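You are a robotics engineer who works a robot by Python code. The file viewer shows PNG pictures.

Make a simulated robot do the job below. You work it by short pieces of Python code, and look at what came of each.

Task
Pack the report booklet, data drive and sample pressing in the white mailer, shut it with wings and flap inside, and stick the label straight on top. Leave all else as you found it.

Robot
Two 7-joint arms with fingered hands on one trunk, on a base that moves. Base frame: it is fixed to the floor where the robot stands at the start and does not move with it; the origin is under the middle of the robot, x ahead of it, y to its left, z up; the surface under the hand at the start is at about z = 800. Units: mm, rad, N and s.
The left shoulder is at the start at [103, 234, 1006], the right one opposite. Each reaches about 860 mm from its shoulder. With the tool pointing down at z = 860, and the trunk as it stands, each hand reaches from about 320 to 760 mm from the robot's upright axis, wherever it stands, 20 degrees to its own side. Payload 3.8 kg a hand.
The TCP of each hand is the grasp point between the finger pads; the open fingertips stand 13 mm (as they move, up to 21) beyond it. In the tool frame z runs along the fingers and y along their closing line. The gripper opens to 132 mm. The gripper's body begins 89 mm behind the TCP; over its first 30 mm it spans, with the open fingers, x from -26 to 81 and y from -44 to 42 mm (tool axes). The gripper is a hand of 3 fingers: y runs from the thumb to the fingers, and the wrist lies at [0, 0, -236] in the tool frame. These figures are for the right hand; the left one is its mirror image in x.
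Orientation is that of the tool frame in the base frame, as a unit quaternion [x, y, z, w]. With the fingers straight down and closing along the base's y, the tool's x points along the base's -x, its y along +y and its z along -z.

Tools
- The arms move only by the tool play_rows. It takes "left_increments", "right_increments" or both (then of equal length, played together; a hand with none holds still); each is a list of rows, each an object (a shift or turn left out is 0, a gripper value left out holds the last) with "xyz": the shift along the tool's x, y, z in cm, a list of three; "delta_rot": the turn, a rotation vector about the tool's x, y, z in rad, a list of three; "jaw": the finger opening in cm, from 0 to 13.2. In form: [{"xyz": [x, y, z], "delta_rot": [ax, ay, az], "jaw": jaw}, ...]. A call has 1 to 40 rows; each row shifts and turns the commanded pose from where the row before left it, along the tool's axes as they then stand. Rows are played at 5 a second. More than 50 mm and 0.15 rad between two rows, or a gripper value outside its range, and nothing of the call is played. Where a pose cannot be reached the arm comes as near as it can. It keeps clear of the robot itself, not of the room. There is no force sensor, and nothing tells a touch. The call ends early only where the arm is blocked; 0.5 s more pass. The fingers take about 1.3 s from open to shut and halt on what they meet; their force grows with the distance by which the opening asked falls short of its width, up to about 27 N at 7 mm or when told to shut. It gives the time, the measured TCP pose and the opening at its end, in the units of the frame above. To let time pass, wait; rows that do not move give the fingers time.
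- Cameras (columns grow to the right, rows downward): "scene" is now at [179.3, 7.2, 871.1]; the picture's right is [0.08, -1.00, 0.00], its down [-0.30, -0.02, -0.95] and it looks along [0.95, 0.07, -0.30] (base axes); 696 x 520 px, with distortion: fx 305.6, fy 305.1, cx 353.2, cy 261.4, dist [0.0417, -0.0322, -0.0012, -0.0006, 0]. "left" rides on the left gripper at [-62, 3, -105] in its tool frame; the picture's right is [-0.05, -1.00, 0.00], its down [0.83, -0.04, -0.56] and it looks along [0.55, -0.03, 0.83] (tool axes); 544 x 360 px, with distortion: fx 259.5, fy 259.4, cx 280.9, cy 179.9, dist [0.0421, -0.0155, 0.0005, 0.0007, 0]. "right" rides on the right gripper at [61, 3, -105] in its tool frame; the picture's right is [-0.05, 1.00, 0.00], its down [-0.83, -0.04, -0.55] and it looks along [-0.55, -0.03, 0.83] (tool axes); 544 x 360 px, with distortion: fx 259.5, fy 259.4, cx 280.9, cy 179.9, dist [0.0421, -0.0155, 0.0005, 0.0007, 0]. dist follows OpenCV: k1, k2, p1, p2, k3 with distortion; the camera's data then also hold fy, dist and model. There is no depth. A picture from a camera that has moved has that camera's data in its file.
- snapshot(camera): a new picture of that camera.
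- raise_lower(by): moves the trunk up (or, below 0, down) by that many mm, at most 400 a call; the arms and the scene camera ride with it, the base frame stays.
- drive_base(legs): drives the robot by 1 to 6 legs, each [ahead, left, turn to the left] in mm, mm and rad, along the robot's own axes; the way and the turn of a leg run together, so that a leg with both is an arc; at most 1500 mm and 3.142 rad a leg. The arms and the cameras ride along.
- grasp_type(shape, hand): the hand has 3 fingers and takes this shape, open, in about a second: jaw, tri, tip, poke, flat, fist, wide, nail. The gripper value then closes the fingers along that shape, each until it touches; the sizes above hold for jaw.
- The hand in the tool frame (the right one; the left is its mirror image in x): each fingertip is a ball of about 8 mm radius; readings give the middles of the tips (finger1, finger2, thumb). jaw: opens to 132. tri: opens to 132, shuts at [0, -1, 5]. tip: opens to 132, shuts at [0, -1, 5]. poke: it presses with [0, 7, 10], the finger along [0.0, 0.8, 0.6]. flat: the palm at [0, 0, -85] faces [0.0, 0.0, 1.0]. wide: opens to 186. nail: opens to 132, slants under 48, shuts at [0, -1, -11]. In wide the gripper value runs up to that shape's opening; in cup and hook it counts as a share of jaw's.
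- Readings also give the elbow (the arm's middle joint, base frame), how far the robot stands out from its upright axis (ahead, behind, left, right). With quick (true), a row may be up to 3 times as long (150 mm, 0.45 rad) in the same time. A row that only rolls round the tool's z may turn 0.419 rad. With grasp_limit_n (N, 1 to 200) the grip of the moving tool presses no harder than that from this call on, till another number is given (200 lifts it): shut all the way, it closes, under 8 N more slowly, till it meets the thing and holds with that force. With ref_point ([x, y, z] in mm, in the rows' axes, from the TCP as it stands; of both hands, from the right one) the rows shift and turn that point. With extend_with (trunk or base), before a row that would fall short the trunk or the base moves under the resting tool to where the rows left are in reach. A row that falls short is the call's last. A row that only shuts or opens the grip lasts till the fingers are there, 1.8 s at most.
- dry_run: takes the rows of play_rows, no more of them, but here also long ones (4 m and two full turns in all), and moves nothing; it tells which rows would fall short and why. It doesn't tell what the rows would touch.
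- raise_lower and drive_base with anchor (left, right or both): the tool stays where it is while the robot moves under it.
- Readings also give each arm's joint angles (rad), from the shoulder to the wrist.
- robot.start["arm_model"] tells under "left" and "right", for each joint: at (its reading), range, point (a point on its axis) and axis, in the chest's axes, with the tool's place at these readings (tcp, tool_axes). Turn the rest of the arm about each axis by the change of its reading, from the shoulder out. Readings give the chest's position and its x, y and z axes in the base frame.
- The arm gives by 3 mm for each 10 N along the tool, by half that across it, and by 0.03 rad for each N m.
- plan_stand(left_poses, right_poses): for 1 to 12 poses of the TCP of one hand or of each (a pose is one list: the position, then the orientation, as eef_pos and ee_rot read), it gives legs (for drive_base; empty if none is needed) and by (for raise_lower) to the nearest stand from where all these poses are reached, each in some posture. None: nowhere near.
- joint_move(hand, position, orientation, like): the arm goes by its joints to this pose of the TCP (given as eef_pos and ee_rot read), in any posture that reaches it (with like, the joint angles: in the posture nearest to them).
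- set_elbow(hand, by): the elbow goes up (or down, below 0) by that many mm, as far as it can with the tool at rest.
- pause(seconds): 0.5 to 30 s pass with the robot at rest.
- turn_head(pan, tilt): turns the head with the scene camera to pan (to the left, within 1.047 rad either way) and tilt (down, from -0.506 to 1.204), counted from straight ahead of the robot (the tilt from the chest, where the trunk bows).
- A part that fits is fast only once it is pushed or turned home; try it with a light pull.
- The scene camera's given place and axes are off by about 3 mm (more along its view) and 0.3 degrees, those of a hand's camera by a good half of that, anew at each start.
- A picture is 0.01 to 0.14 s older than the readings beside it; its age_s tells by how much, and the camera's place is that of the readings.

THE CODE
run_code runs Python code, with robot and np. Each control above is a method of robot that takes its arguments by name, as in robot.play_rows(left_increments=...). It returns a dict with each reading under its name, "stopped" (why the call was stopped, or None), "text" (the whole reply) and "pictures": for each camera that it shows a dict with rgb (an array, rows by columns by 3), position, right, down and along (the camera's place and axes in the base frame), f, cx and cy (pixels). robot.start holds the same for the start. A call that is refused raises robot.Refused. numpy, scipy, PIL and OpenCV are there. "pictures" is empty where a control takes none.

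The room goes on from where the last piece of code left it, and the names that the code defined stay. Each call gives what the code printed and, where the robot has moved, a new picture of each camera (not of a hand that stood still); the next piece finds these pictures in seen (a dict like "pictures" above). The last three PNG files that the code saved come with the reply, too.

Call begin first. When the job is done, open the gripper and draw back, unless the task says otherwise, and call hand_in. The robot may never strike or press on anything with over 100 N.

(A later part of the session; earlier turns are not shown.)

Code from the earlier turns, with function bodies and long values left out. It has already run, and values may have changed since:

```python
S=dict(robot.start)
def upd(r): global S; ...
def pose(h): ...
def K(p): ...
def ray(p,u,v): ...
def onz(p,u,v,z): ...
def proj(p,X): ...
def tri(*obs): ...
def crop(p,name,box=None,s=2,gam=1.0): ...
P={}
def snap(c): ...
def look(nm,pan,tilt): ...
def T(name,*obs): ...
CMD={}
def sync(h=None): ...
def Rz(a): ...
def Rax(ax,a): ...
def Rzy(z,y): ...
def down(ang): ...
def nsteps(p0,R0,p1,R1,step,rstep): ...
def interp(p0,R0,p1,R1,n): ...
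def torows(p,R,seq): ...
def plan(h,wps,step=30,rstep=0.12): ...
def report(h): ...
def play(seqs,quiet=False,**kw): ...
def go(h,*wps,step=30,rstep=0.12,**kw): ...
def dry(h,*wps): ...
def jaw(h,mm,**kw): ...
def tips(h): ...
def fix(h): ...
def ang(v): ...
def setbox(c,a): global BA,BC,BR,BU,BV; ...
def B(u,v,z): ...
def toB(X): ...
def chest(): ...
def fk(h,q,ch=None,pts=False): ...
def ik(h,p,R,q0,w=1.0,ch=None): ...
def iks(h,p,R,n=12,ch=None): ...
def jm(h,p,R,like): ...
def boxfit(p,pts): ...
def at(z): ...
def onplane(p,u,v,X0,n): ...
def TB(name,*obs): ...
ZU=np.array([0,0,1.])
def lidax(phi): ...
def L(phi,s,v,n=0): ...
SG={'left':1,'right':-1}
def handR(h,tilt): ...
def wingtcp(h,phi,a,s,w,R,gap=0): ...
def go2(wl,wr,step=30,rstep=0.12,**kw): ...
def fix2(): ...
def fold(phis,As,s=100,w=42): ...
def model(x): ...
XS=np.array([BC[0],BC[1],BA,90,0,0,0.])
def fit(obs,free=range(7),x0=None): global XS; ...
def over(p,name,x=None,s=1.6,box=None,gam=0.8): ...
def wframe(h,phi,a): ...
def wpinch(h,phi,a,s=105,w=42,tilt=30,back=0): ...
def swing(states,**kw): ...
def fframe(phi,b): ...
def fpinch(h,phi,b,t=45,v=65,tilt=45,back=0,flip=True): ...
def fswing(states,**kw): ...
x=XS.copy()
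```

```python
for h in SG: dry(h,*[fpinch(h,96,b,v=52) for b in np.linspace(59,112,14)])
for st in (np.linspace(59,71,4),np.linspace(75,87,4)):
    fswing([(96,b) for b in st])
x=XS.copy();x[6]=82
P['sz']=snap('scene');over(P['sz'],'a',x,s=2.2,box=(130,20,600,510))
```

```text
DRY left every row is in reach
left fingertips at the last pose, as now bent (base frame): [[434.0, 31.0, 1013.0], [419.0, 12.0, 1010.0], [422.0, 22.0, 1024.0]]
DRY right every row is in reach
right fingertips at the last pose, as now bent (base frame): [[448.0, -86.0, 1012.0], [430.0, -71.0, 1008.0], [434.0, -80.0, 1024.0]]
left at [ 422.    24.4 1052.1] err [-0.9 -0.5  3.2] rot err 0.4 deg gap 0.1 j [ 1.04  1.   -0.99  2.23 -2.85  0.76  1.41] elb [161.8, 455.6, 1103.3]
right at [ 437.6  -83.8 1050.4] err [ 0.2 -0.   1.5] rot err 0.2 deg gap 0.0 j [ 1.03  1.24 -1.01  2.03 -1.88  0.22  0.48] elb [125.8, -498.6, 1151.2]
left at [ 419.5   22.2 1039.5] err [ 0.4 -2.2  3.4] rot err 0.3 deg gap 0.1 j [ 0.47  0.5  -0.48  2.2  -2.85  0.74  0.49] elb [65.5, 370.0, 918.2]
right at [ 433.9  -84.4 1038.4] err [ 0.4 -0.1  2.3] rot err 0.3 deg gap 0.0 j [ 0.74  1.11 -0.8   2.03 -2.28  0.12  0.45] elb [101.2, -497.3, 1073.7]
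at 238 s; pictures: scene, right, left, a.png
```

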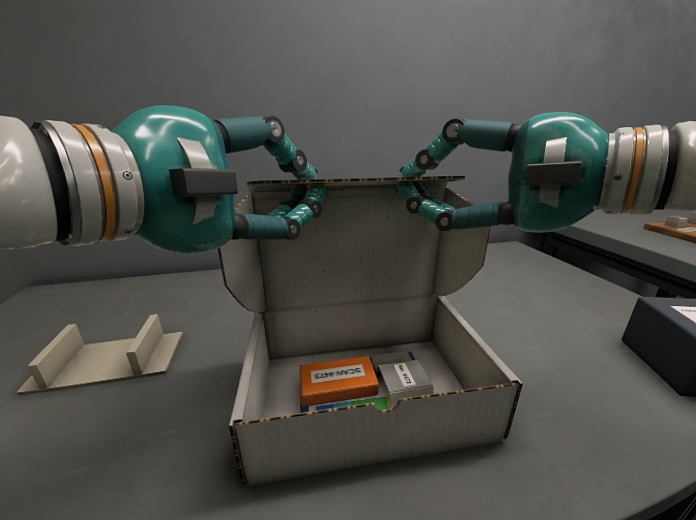

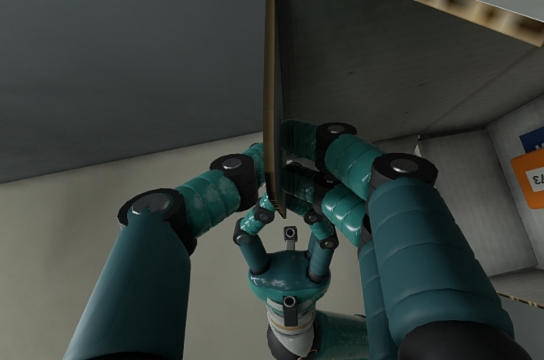

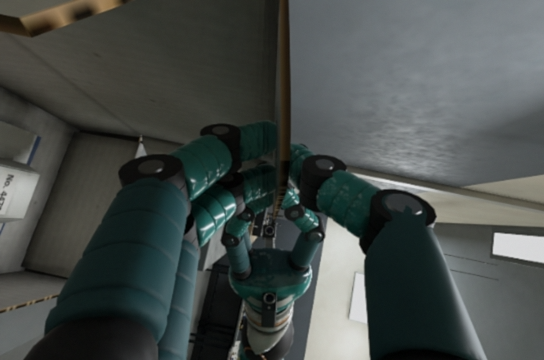

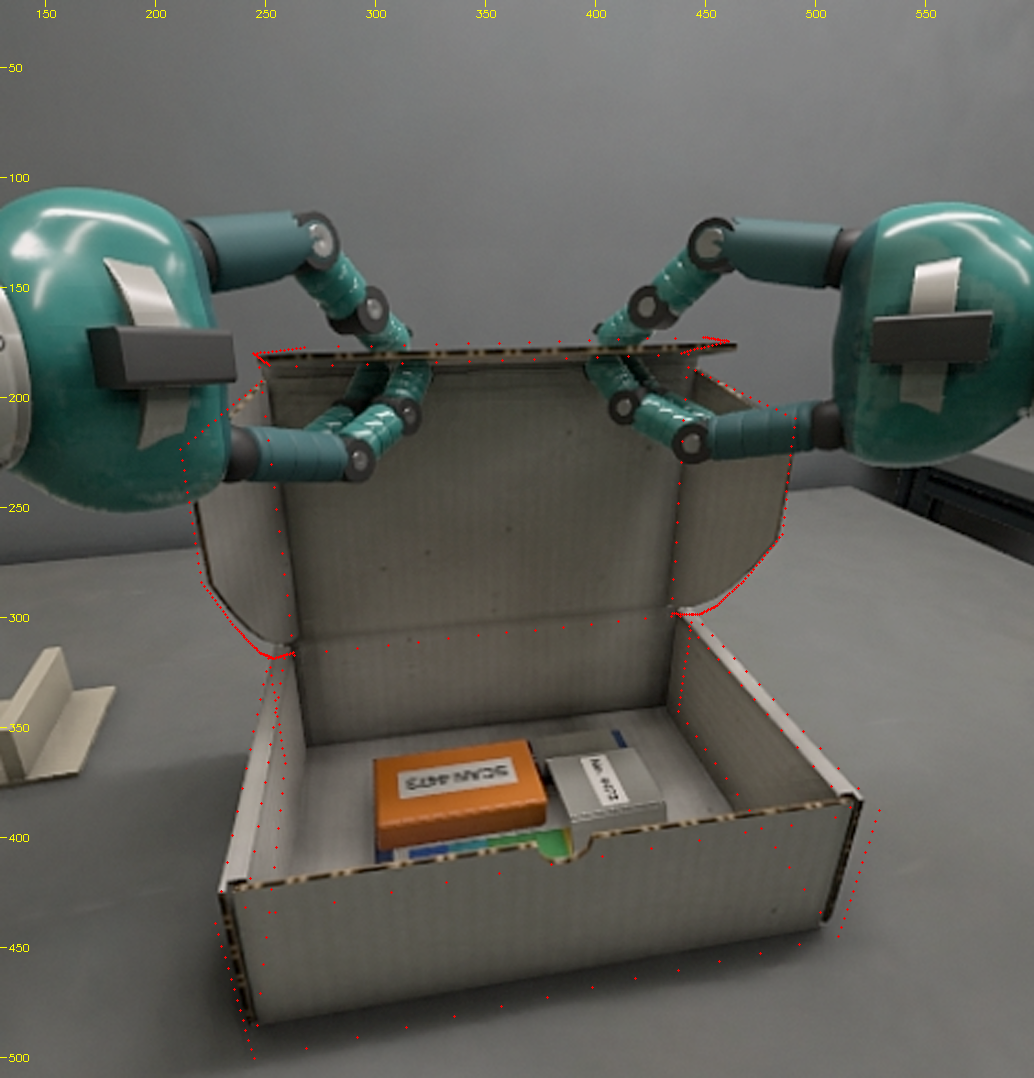

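```python
FO={'left':-ZU*2.5,'right':-ZU*1.5}
def fswing(states,**kw):
    return play({h:[(fpinch(h,*st,v=52)[0]+FO[h],fpinch(h,*st,v=52)[1]) for st in states] for h in SG},**kw)
fswing([(96,b) for b in np.linspace(90,102,5)])
fswing([(96,b) for b in np.linspace(105,114,4)])
x=XS.copy();x[6]=108
P['sz']=snap('scene');over(P['sz'],'a',x,s=2.2,box=(130,20,600,510))
P['l13']=snap('left');P['r21']=snap('right');crop(P['l13'],'b',s=1.5);crop(P['r21'],'c',s=1.5)
upd(robot.pause(seconds=1))
fswing([(96,b) for b in np.linspace(110,76,9)])
upd(robot.play_rows(left_increments=[{'jaw':4.5}],right_increments=[{'jaw':4.5}]))
```

```text
left at [ 418.1   22.8 1024.5] err [-0.6 -1.6  3.4] rot err 0.9 deg gap 0.3 j [ 0.33  0.39 -0.46  2.09 -2.88  0.4   0.14] elb [19.6, 345.8, 892.9]
right at [ 432.1  -83.9 1023.9] err [-1.1  0.4  1.8] rot err 0.3 deg gap 0.0 j [ 0.6   0.99 -0.75  1.94 -2.46 -0.1   0.28] elb [80.4, -483.6, 1029.9]
left at [ 419.7   23.3 1014. ] err [-1.1 -1.4  2.6] rot err 0.7 deg gap 0.3 j [ 0.3   0.39 -0.48  1.96 -2.86  0.11 -0.07] elb [12.9, 346.8, 886.7]
right at [ 436.2  -84.3 1014. ] err [ 0.9 -0.3  1.6] rot err 0.4 deg gap 0.0 j [ 0.6   0.93 -0.82  1.81 -2.46 -0.35  0.08] elb [84.0, -470.4, 1013.2]
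left at [ 422.4   24.4 1042.9] err [ 1.1 -0.3  0.4] rot err 0.1 deg gap 0.3 j [ 0.45  0.11 -0.18  2.2  -2.65  1.15  0.12] elb [57.8, 260.1, 888.8]
right at [ 436.4  -84.1 1044. ] err [ 0.6 -0.1  0.5] rot err 0.3 deg gap 0.0 j [ 0.85  1.16 -0.84  2.03 -1.95  0.26  0.37] elb [111.3, -500.4, 1105.9]
at 245 s; pictures: scene, right, left, a.png, b.png, c.png
```

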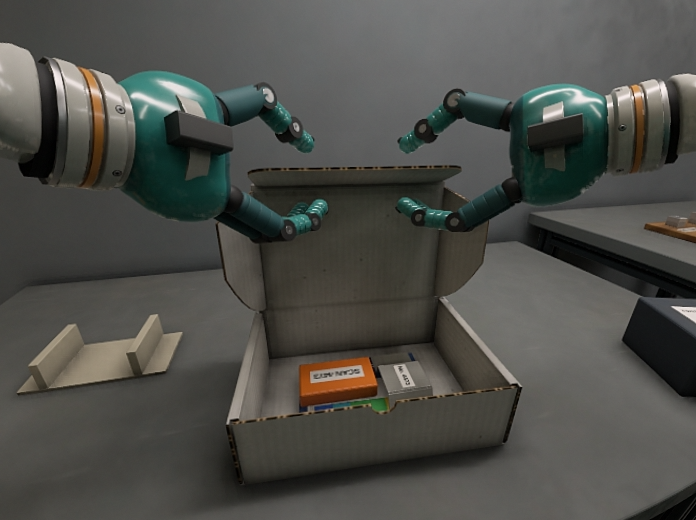

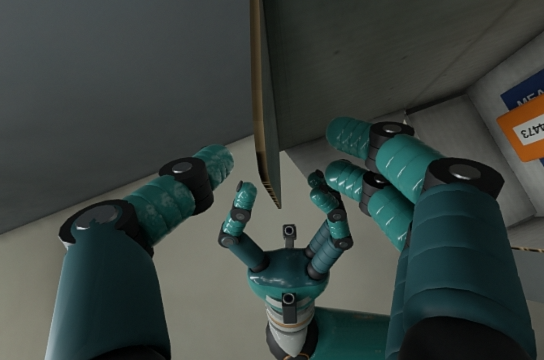

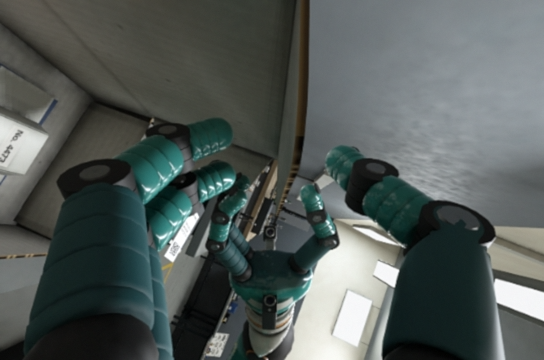

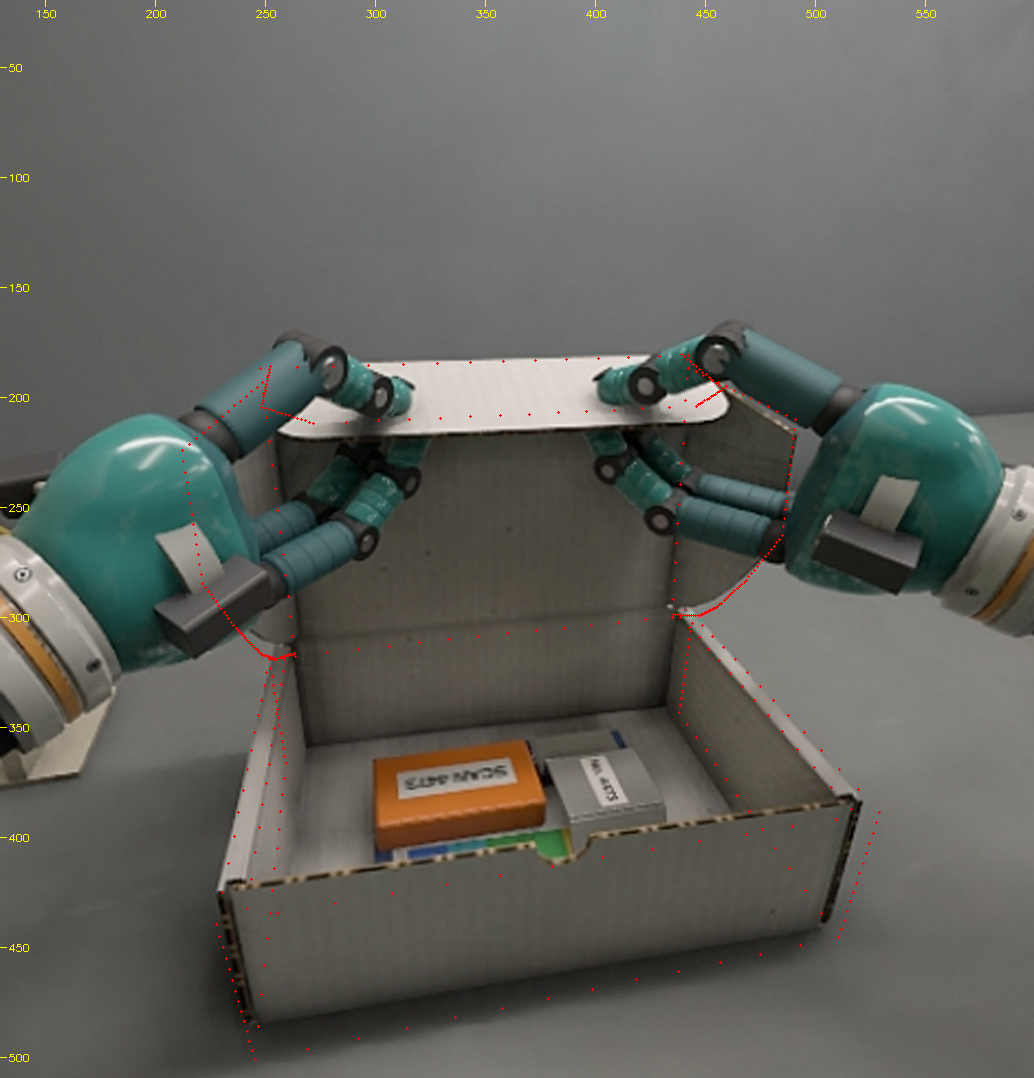

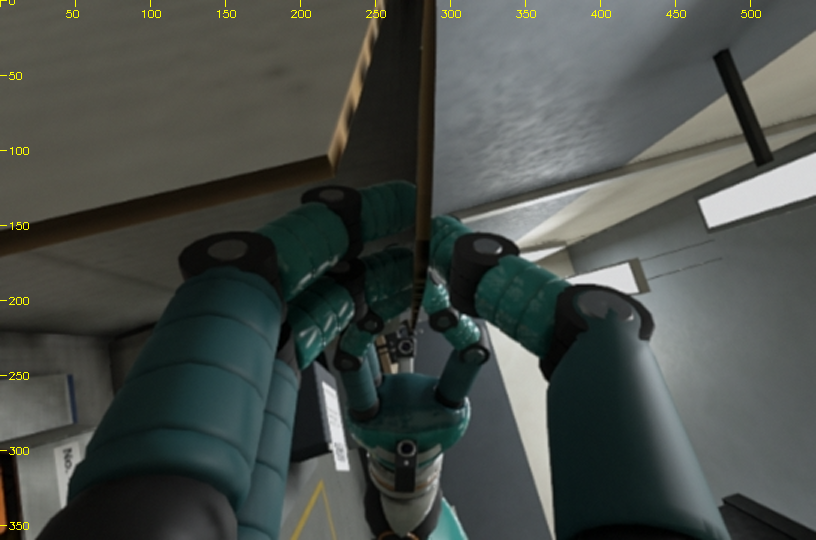

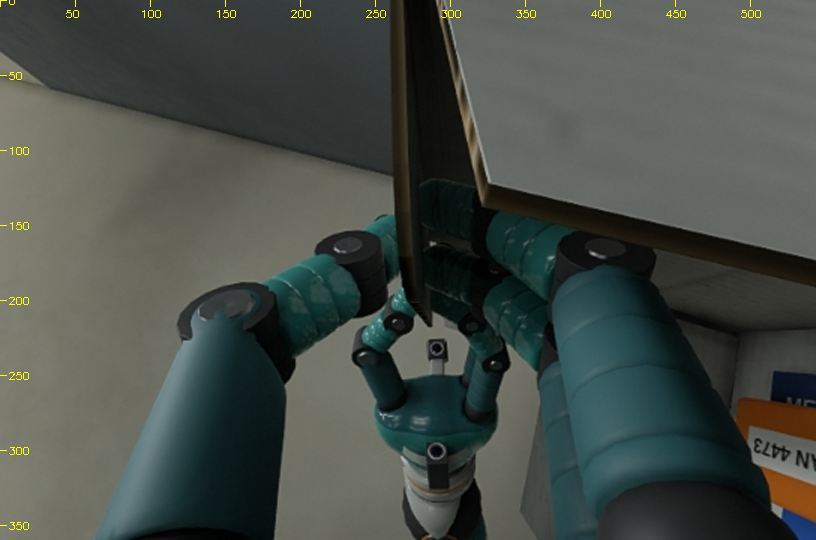

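```python
go2(*[[(CMD[h][0]-CMD[h][1][:,2]*70,None)] for h in SG],step=18)
go2(*[[(CMD[h][0]+SG[h]*BV*110+ZU*40,fpinch(h,96,30)[1])] for h in SG],step=25)
upd(robot.set_elbow(hand='left',by=200));print(S['left_elbow'],S['left_joint angles'])
sync()
p=look('ta',-0.06,0.4)
x=XS.copy();x[6]=70;x[0]+=8;over(p,'a',x,s=2.4,box=(170,110,570,510))
```

```text
left at [ 369.3   67.6 1059.2] err [ 0.6 -0.1 -0.2] rot err 0.1 deg gap 45.4 j [ 0.34  0.18 -0.11  2.42 -2.56  1.26  0.16] elb [28.7, 289.0, 880.2]
right at [ 394.2 -136.8 1060.6] err [-2.   2.4  0.2] rot err 0.2 deg gap 44.6 j [ 0.85  1.45 -0.92  2.16 -1.37  0.08 -0.1 ] elb [59.0, -538.7, 1172.9]
left at [ 354.3  175.9 1100.4] err [ 0.1 -0.8  1. ] rot err 0.2 deg gap 45.4 j [ 0.72  0.64  0.2   2.14 -1.76  1.8   0.85] elb [133.4, 410.8, 996.1]
right at [ 410.9 -246.8 1101.2] err [0.2 1.4 0.8] rot err 0.6 deg gap 44.7 j [ 1.11  1.44 -0.78  1.63 -0.83  1.16  0.06] elb [89.5, -526.2, 1209.7]
[56.5, 539.5, 1193.7] [0.871, 1.475, -0.489, 2.149, -1.29, 0.897, 0.805]
at 252 s; pictures: scene, right, left, a.png
```

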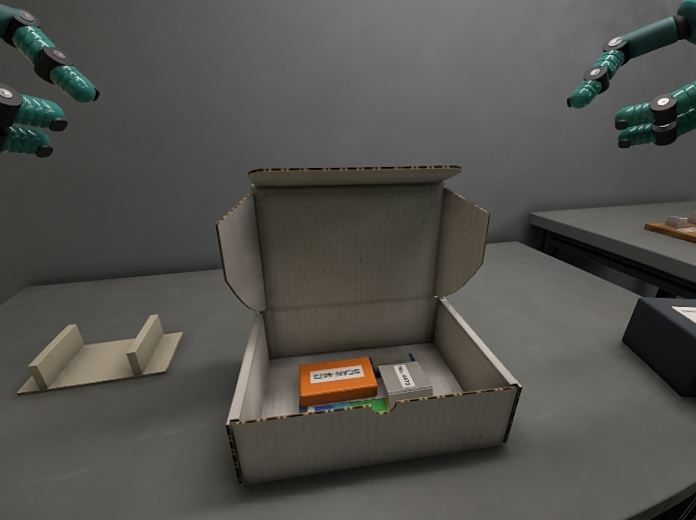

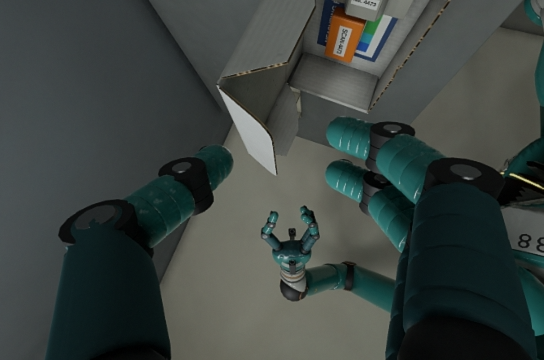

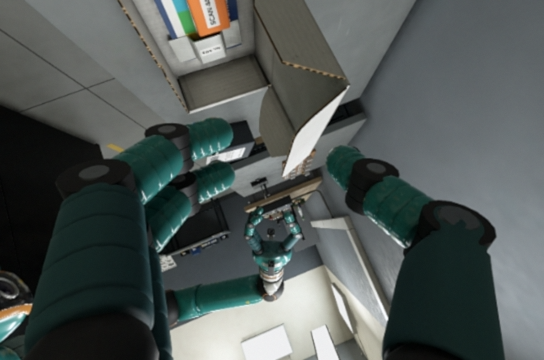

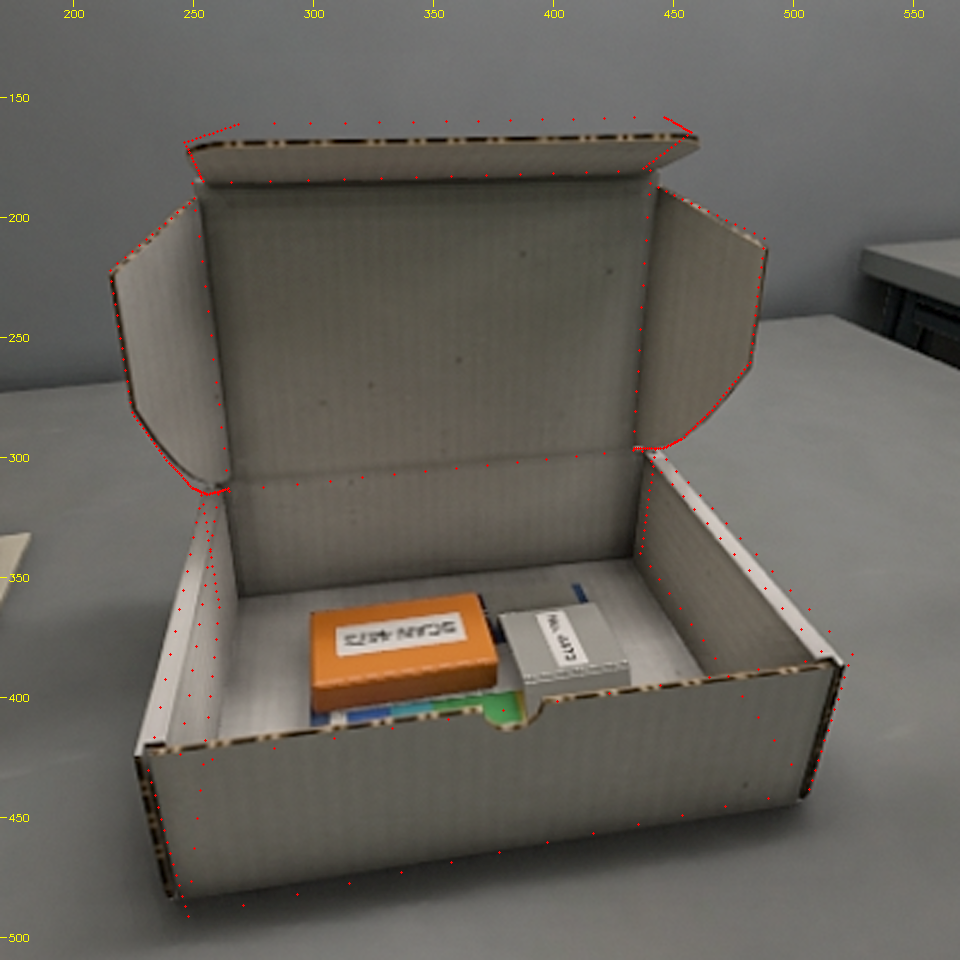

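```python
P['l14']=seen['left'];P['r22']=seen['right']
fit({'ta':{'FLout':(225.5,424),'FRout':(521.5,386),'BLin':(262.5,313),'BRin':(437,298),'flBL':(269,358),'flBR':(434,341.5),'FLb':(242,484),'FRb':(502,443),'wLtip':(216,223.5),'wL2':(225,280),'wRtip':(489,212.5),'wR2':(482.5,262),'lidL':(251,184),'lidR':(444,180.5),'fL2':(269,169),'fR2':(445,166)},
 'l14':{'lidL':(348,84),'wLtip':(280,62)},'r22':{'lidR':(218,83),'wRtip':(284,65)}},x0=x)
over(P['l14'],'a',s=3,box=(120,0,420,240));over(P['r22'],'b',s=3,box=(150,0,450,240))
```

```text
cx,cy,yaw,phi,wL,wR,flap [388.6 -33.4   5.7  95.2  65.5  63.2  75.3] max res px 3.9
at 252 s; pictures: a.png, b.png
```

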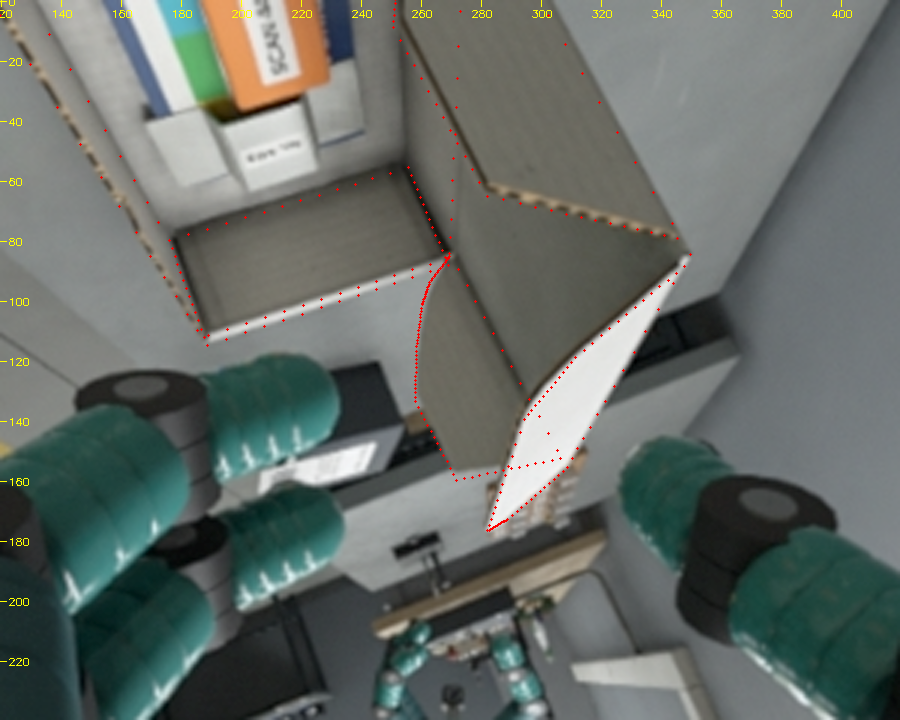

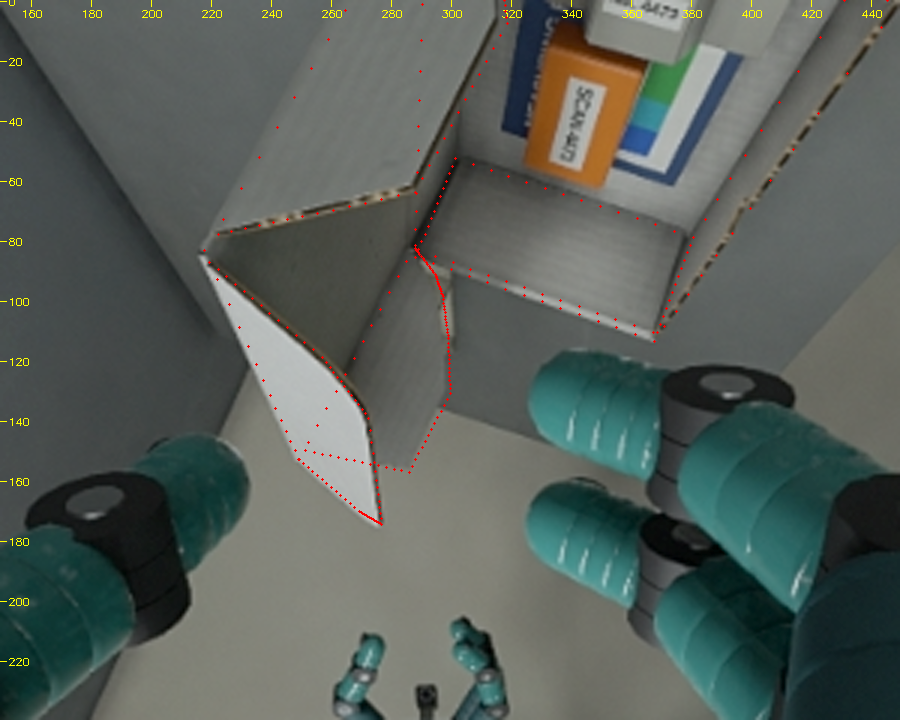

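```python
from scipy.optimize import brentq
go2(*[[(B(-30,SG[h]*290,1080),None)] for h in SG])
upd(robot.drive_base(legs=[[70,0,0]]));sync();print(S['robot x, y, heading'])
TIP={h:np.array(S[h+'_fingertips']) for h in SG};print(TIP)
def lhold(h,phi,a=96,s=120,w=40,tau=30,out=0,backn=0,info=False):
    sg=SG[h];d,m=lidax(phi);_,e,f=wframe(h,phi,a);t=np.radians(tau)
    F=L(phi,s,sg*111.5)+w*e-9.5*f
    def mk(g):
        y=m*np.cos(g)+sg*BV*np.sin(g);z0=-sg*BV*np.cos(g)+m*np.sin(g)
        R=Rzy(z0*np.cos(t)-d*np.sin(t),y);b=TIP[h]@R.T
        i=int(np.argmax(b[:2]@f));return F-b[i],R,b
    g=brentq(lambda g:(mk(g)[0]+mk(g)[2][2]-L(phi,0,0))@m+10,0.3,1.2)
    p,R,b=mk(g)
    if info: print('gamma',np.degrees(g),[np.array([(x-L(phi,0,0))@k for k in (d,BV,m)]) for x in p+b],(p+b)[:,2])
    return p+sg*BV*out-m*backn,R
for h in SG:
    lhold(h,95,info=True);lhold(h,30,info=True)
    dry(h,lhold(h,95,out=110,backn=5),lhold(h,95,backn=4),*[lhold(h,f) for f in np.linspace(90,28,8)])
    q=np.array([1.2,.9,-.7,1.6,-1.3,1.4,1.0])
    for f in(95,60,30):
        q,er=ik(h,*lhold(h,f),q,0.5);print(f,np.round(q,2),round(er,1),[x.round() for x in fk(h,q,None,True)[2][3:6]])
```

```text
left at [ 331.1  250.4 1081.7] err [ 1.  -1.8  1.7] rot err 0.2 deg gap 45.4 j [ 0.43  1.72 -0.24  2.11 -0.93  0.78  0.38] elb [-18.9, 558.4, 1236.4]
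right at [ 388.8 -325.9 1079.7] err [ 1.3 -1.  -0.3] rot err 0.3 deg gap 44.7 j [ 0.94  1.56 -0.73  1.55 -0.7   1.23 -0.18] elb [51.3, -542.3, 1215.2]
[-15.1, 4.5, 0.002]
{'left': array([[-11.7,  31.3,   4.8],
       [ 11.9,  31.5,   4.7],
       [  0.1, -31.1,   3.8]]), 'right': array([[ 11.9,  28.9,   5.4],
       [-12.1,  30.7,   6.1],
       [  0.2, -31.1,   3.8]])}
gamma 42.33441163096333 [array([ 99.5, 125.3,  32.7]), array([120. , 116.8,  40.8]), array([110.2,  79.5, -10. ])] [976.  997.1 982.9]
gamma 42.33441163096338 [array([ 99.5, 125.3,  32.7]), array([120. , 116.8,  40.8]), array([110.2,  79.5, -10. ])] [895.4 898.7 937.8]
DRY left every row is in reach
left fingertips at the last pose, as now bent (base frame): [[352.0, 90.0, 896.0], [331.0, 79.0, 899.0], [367.0, 46.0, 938.0]]
95 [ 1.2  0.5 -0.6  0.8 -1.1  1.9  0. ] 0.0 [array([ 300.,  322., 1084.]), array([ 399.,  311., 1075.]), array([ 588.,  242., 1092.])]
60 [ 0.9  0.7 -0.5  1.8 -1.4  1.5  0.1] 0.0 [array([ 228.,  413., 1032.]), array([ 310.,  363., 1056.]), array([ 437.,  227., 1137.])]
30 [ 0.6  0.8 -0.5  2.2 -2.   1.3  0.1] 0.0 [array([155., 447., 989.]), array([ 221.,  377., 1015.]), array([ 307.,  214., 1099.])]
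gamma 42.96277567376061 [array([  99.6, -124.8,   30.9]), array([ 120. , -116.8,   40.8]), array([110.5, -80.6, -10. ])] [975.9 997.1 983.2]
gamma 42.96277567376064 [array([  99.6, -124.8,   30.9]), array([ 120. , -116.8,   40.8]), array([110.5, -80.6, -10. ])] [897.1 898.7 937.9]
DRY right right hand would fall short: row 1, 2 (row 1: joint 6 at its end (1 is at the shoulder); short by 35.0 mm and 0.262 rad; another posture of the arm reaches the last pose; with extend_with the robot looks for a place from which the rows are in reach)
right fingertips at the last pose, as now bent (base frame): [[377.0, -163.0, 898.0], [354.0, -156.0, 899.0], [382.0, -117.0, 939.0]]
95 [ 1.6  0.5 -2.1  0.4 -0.   2.  -0.6] 15.5 [array([ 329., -276., 1171.]), array([ 428., -288., 1162.]), array([ 620., -268., 1101.])]
60 [ 1.8  1.1 -2.   1.5 -0.3  1.1 -0.8] 0.0 [array([ 266., -416., 1283.]), array([ 352., -385., 1243.]), array([ 489., -279., 1138.])]
30 [ 1.8  1.3 -2.1  2.1 -0.7  0.3 -1. ] 0.0 [array([ 212., -473., 1290.]), array([ 276., -425., 1230.]), array([ 358., -292., 1101.])]
at 255 s; pictures: scene, right, left
```

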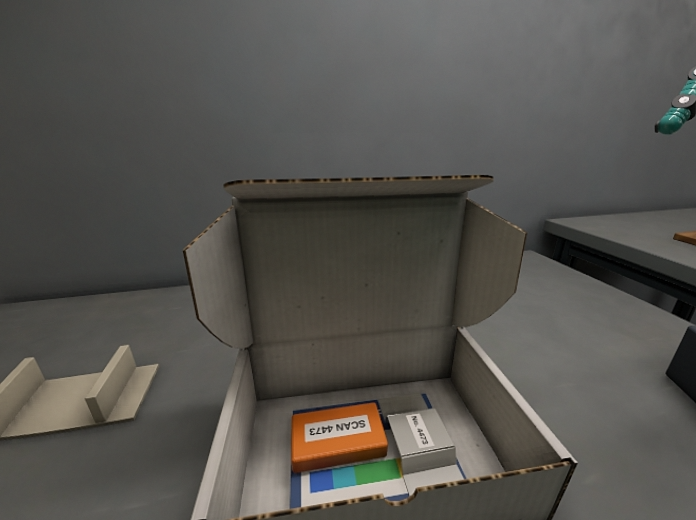

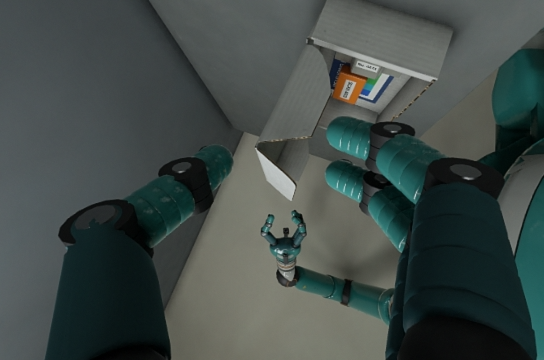

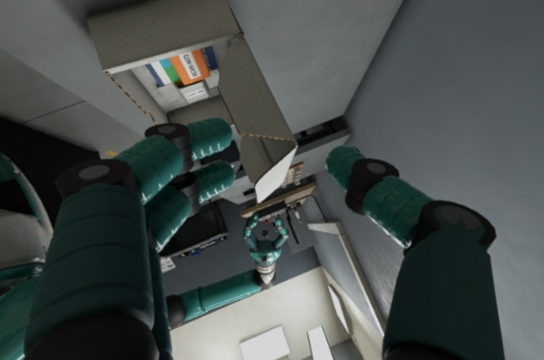

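```python
upd(robot.play_rows(left_increments=[{'jaw':3.9}],right_increments=[{'jaw':3.9}]))
upd(robot.drive_base(legs=[[30,0,0]]));sync();print(S['robot x, y, heading'])
TIP={h:np.array(S[h+'_fingertips']) for h in SG};print(TIP)
TAU=36
for h in SG:
    lhold(h,95,tau=TAU,info=True);lhold(h,30,tau=TAU,info=True)
    dry(h,lhold(h,95,tau=TAU,out=90,backn=5),lhold(h,95,tau=TAU,backn=4),*[lhold(h,f,tau=TAU) for f in np.linspace(90,28,8)])
    q=np.array([1.2,.9,-.7,1.6,-1.3,1.4,1.0])
    for f in(95,60,30):
        q,er=ik(h,*lhold(h,f,tau=TAU),q,0.5);print(f,np.round(q,2),round(er,1),[x.round() for x in fk(h,q,None,True)[2][3:6]])
```

```text
[16.2, -1.1, -0.002]
{'left': array([[-11.9,  28. ,   6.3],
       [ 12.5,  26.7,   6.1],
       [  0.3, -28.3,   4.3]]), 'right': array([[ 11.3,  27.7,   5.1],
       [-11.7,  28.1,   4.8],
       [  0.7, -27.9,   4.1]])}
gamma 33.13005127128584 [array([100.1, 129.4,  34.1]), array([120. , 116.8,  40.8]), array([111.2,  93.9, -10. ])] [976.7 997.1 983.9]
gamma 33.13005127128613 [array([100.1, 129.4,  34.1]), array([120. , 116.8,  40.8]), array([111.2,  93.9, -10. ])] [894.5 898.7 938.3]
DRY left every row is in reach
left fingertips at the last pose, as now bent (base frame): [[353.0, 93.0, 892.0], [334.0, 79.0, 894.0], [367.0, 59.0, 935.0]]
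95 [ 1.   0.7 -0.6  1.3 -1.1  1.6  0.3] 0.0 [array([ 293.,  394., 1067.]), array([ 388.,  364., 1074.]), array([ 554.,  257., 1117.])]
60 [ 0.7  0.9 -0.5  2.1 -1.5  1.3  0.3] 0.0 [array([ 218.,  460., 1037.]), array([ 292.,  398., 1063.]), array([ 395.,  241., 1139.])]
30 [ 0.4  0.9 -0.5  2.5 -2.2  1.1  0.3] 0.0 [array([131., 477., 987.]), array([ 192.,  401., 1007.]), array([ 269.,  229., 1081.])]
gamma 34.10280159748988 [array([ 101.2, -127.5,   33. ]), array([ 120. , -116.8,   40.8]), array([110.4, -91.9, -10. ])] [977.7 997.1 983.1]
gamma 34.102801597490135 [array([ 101.2, -127.5,   33. ]), array([ 120. , -116.8,   40.8]), array([110.4, -91.9, -10. ])] [896.  898.7 937.9]
DRY right every row is in reach
right fingertips at the last pose, as now bent (base frame): [[377.0, -163.0, 892.0], [355.0, -154.0, 894.0], [384.0, -126.0, 935.0]]
95 [ 1.2  0.7 -0.7  1.  -1.1  2.  -0. ] 0.0 [array([ 323., -361., 1095.]), array([ 422., -351., 1092.]), array([ 611., -281., 1117.])]
60 [ 0.7  0.9 -0.4  1.8 -1.4  1.6 -0.1] 0.0 [array([ 222., -461., 1039.]), array([ 310., -420., 1064.]), array([ 451., -297., 1140.])]
30 [ 0.3  0.9 -0.2  2.2 -1.7  1.2 -0.3] 0.0 [array([ 106., -492.,  990.]), array([ 190., -443., 1011.]), array([ 324., -309., 1083.])]
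at 258 s; pictures: scene, right, left
```

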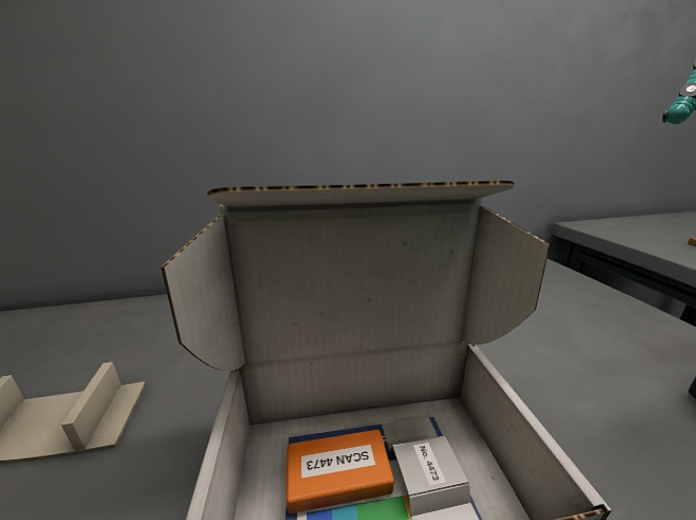

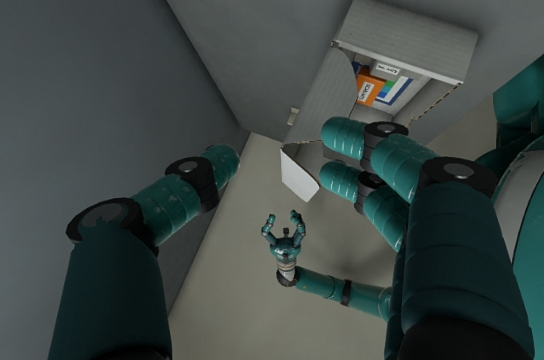

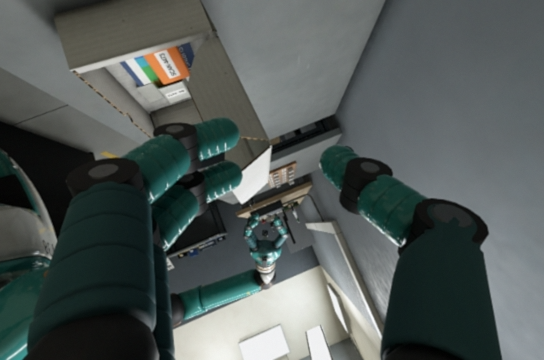

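```python
upd(robot.turn_head(pan=-0.07,tilt=0.6))
go2(*[[lhold(h,95,tau=TAU,out=85,backn=5),lhold(h,95,tau=TAU,out=45,backn=4)] for h in SG],step=25)
fix2()
P['tb']=snap('scene');over(P['tb'],'b')
go2(*[[lhold(h,95,tau=TAU,out=14,backn=3),lhold(h,95,tau=TAU,backn=1)] for h in SG],step=6)
x=XS.copy();x[4:6]=96
P['tc']=snap('scene');over(P['tc'],'a',x)
```

```text
left at [456.1 131.3 987.1] err [ 2.2 -0.  -0.6] rot err 0.5 deg gap 37.7 j [ 1.06  0.87 -0.75  1.31 -0.94  1.63  0.17] elb [286.8, 428.2, 1097.7]
right at [ 484.9 -178.5  985.8] err [-0.1  1.  -1.8] rot err 0.5 deg gap 39.0 j [ 1.29  0.79 -1.01  0.84 -0.86  1.92 -0.23] elb [327.7, -380.6, 1136.0]
left at [454.2 130.6 988.3] err [ 0.3 -0.7  0.6] rot err 0.1 deg gap 37.7 j [ 1.06  0.88 -0.75  1.32 -0.94  1.63  0.18] elb [282.4, 427.8, 1093.8]
right at [ 484.9 -180.5  988.6] err [-0.1 -1.   1. ] rot err 0.3 deg gap 39.0 j [ 1.29  0.78 -1.01  0.83 -0.85  1.93 -0.23] elb [325.9, -376.1, 1136.8]
left at [454.3  88.5 987.9] err [-1.1  2.2 -0.1] rot err 0.2 deg gap 39.5 j [ 1.09  0.8  -0.77  1.34 -0.96  1.57  0.24] elb [296.5, 407.1, 1088.7]
right at [ 478.2 -135.6  988.6] err [ 0.6 -0.6  0.8] rot err 0.4 deg gap 39.4 j [ 1.29  0.75 -1.    0.93 -0.84  1.84 -0.13] elb [325.3, -369.5, 1129.4]
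at 265 s; pictures: scene, right, left, b.png, a.png
```

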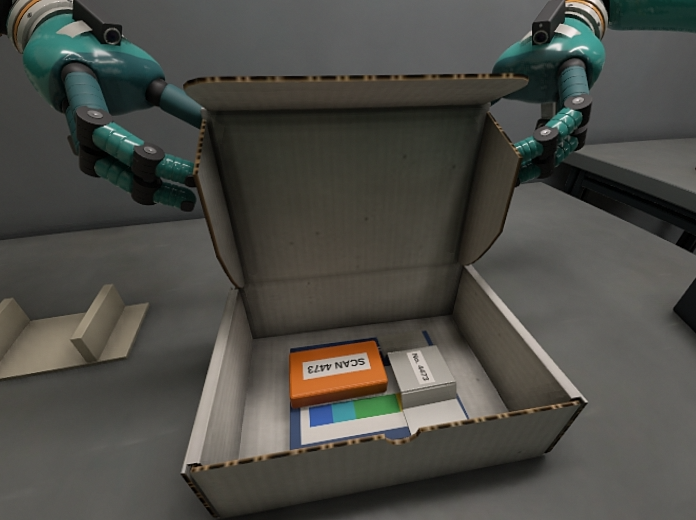

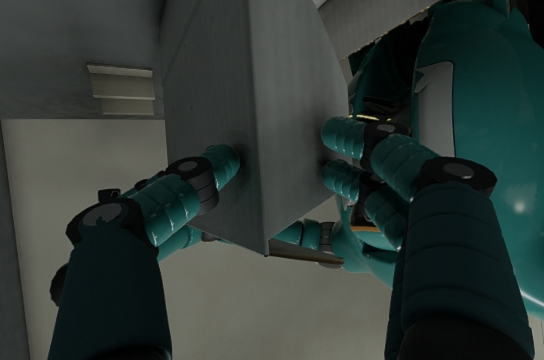

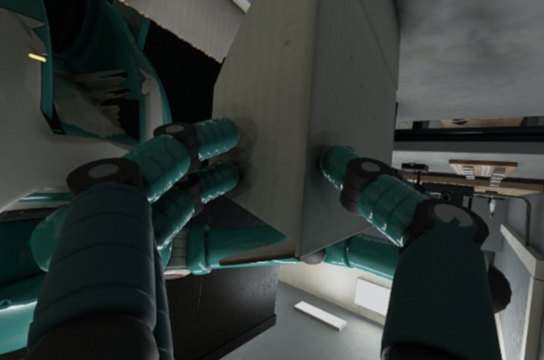

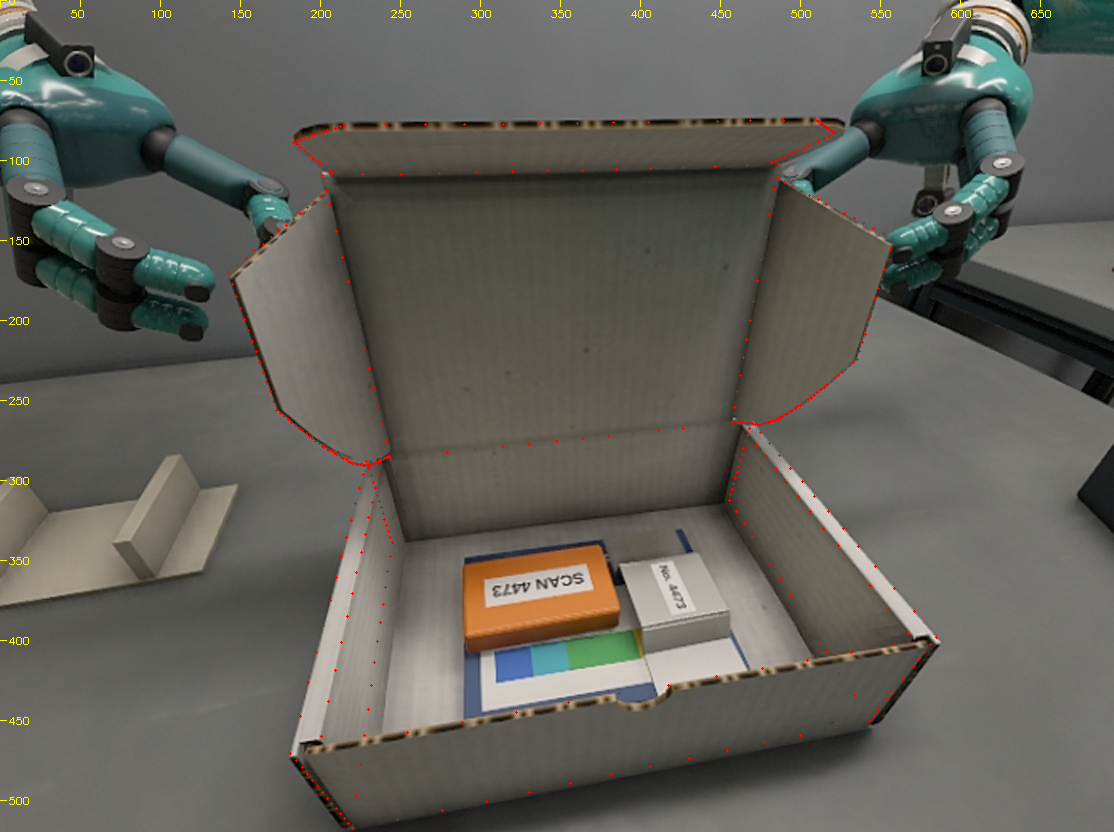

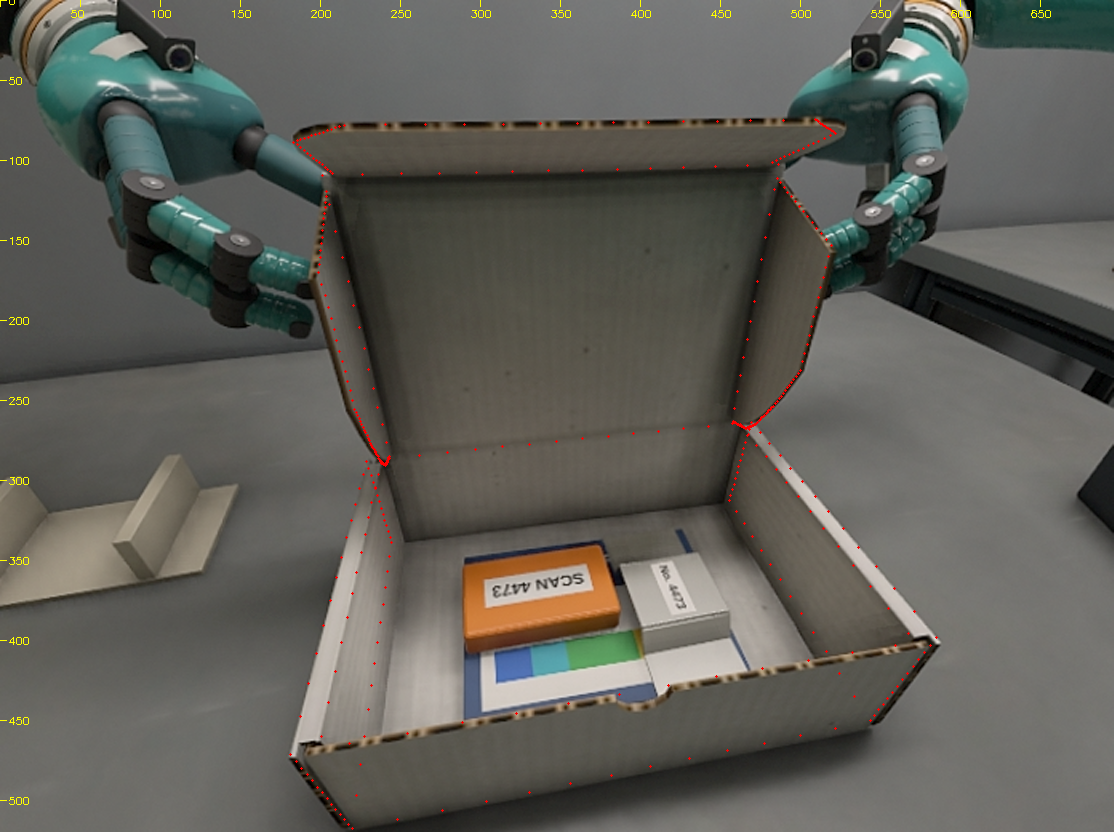

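```python
def lswing(phis,out=-2,**kw):
    return play({h:[lhold(h,f,tau=TAU,out=out) for f in phis] for h in SG},**kw)
lswing(np.linspace(95,70,11))
x=XS.copy();x[4:6]=96;x[3]=70
P['td']=snap('scene');over(P['td'],'a',x)
```

```text
left at [406.9  79.6 977.6] err [0.1 0.2 1. ] rot err 0.3 deg gap 39.5 j [ 0.95  1.   -0.73  1.9  -1.24  1.24  0.28] elb [248.1, 465.9, 1093.8]
right at [ 431.2 -139.2  977.4] err [ 2.6 -1.3  0.8] rot err 0.3 deg gap 38.8 j [ 1.1   1.09 -0.91  1.64 -0.98  1.38 -0.16] elb [258.3, -470.1, 1137.6]
at 268 s; pictures: scene, right, left, a.png
```

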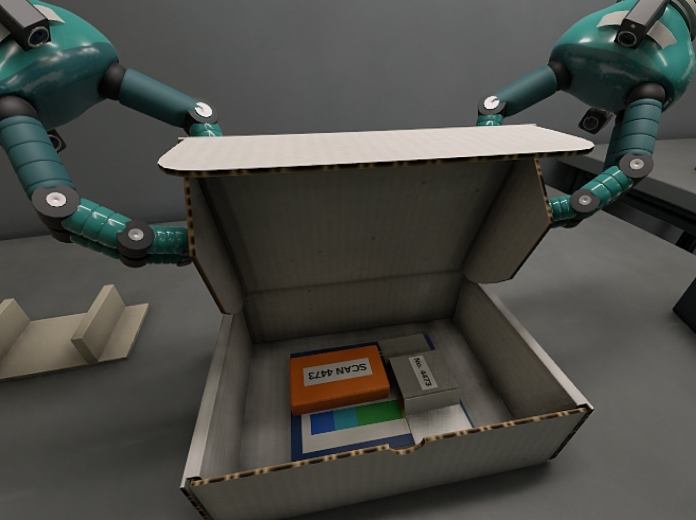

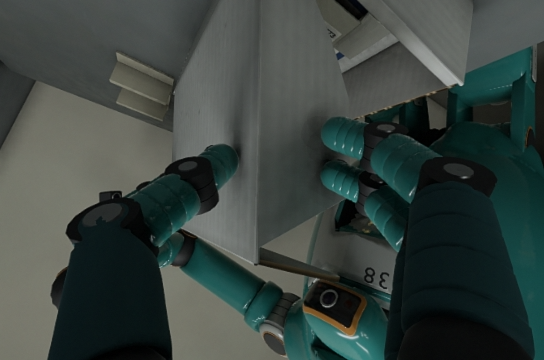

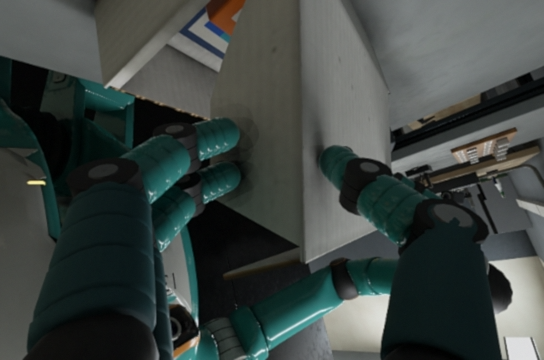

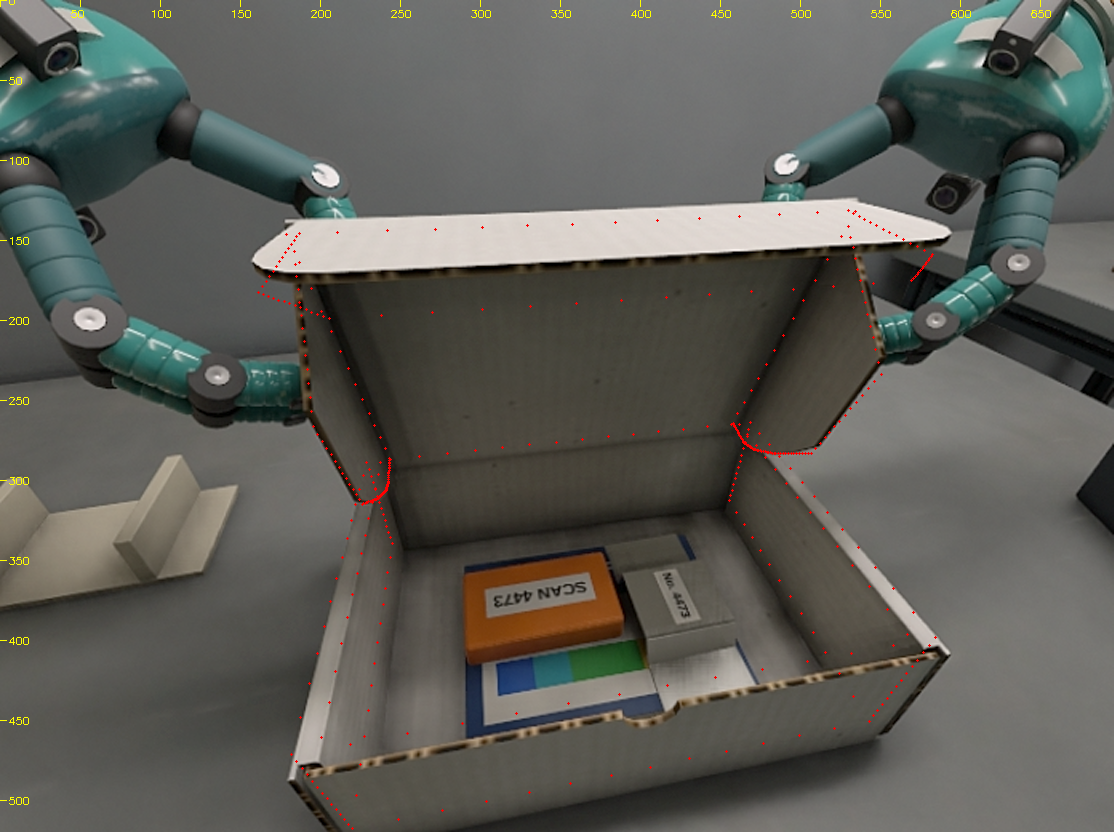

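```python
lswing(np.linspace(68,48,11))
x=XS.copy();x[4:6]=94;x[3]=52;x[0]-=5
P['te']=snap('scene');over(P['te'],'a',x)
```

```text
left at [372.   77.8 952.4] err [-0.1  1.8  1.9] rot err 0.3 deg gap 37.9 j [ 0.79  1.12 -0.74  2.27 -1.68  0.98  0.37] elb [205.0, 499.0, 1091.3]
right at [ 394.8 -142.8  951.5] err [ 0.8 -1.5  0.9] rot err 0.2 deg gap 37.4 j [ 0.87  1.29 -0.83  2.05 -1.21  0.99 -0.25] elb [192.7, -520.5, 1140.5]
at 271 s; pictures: scene, right, left, a.png
```

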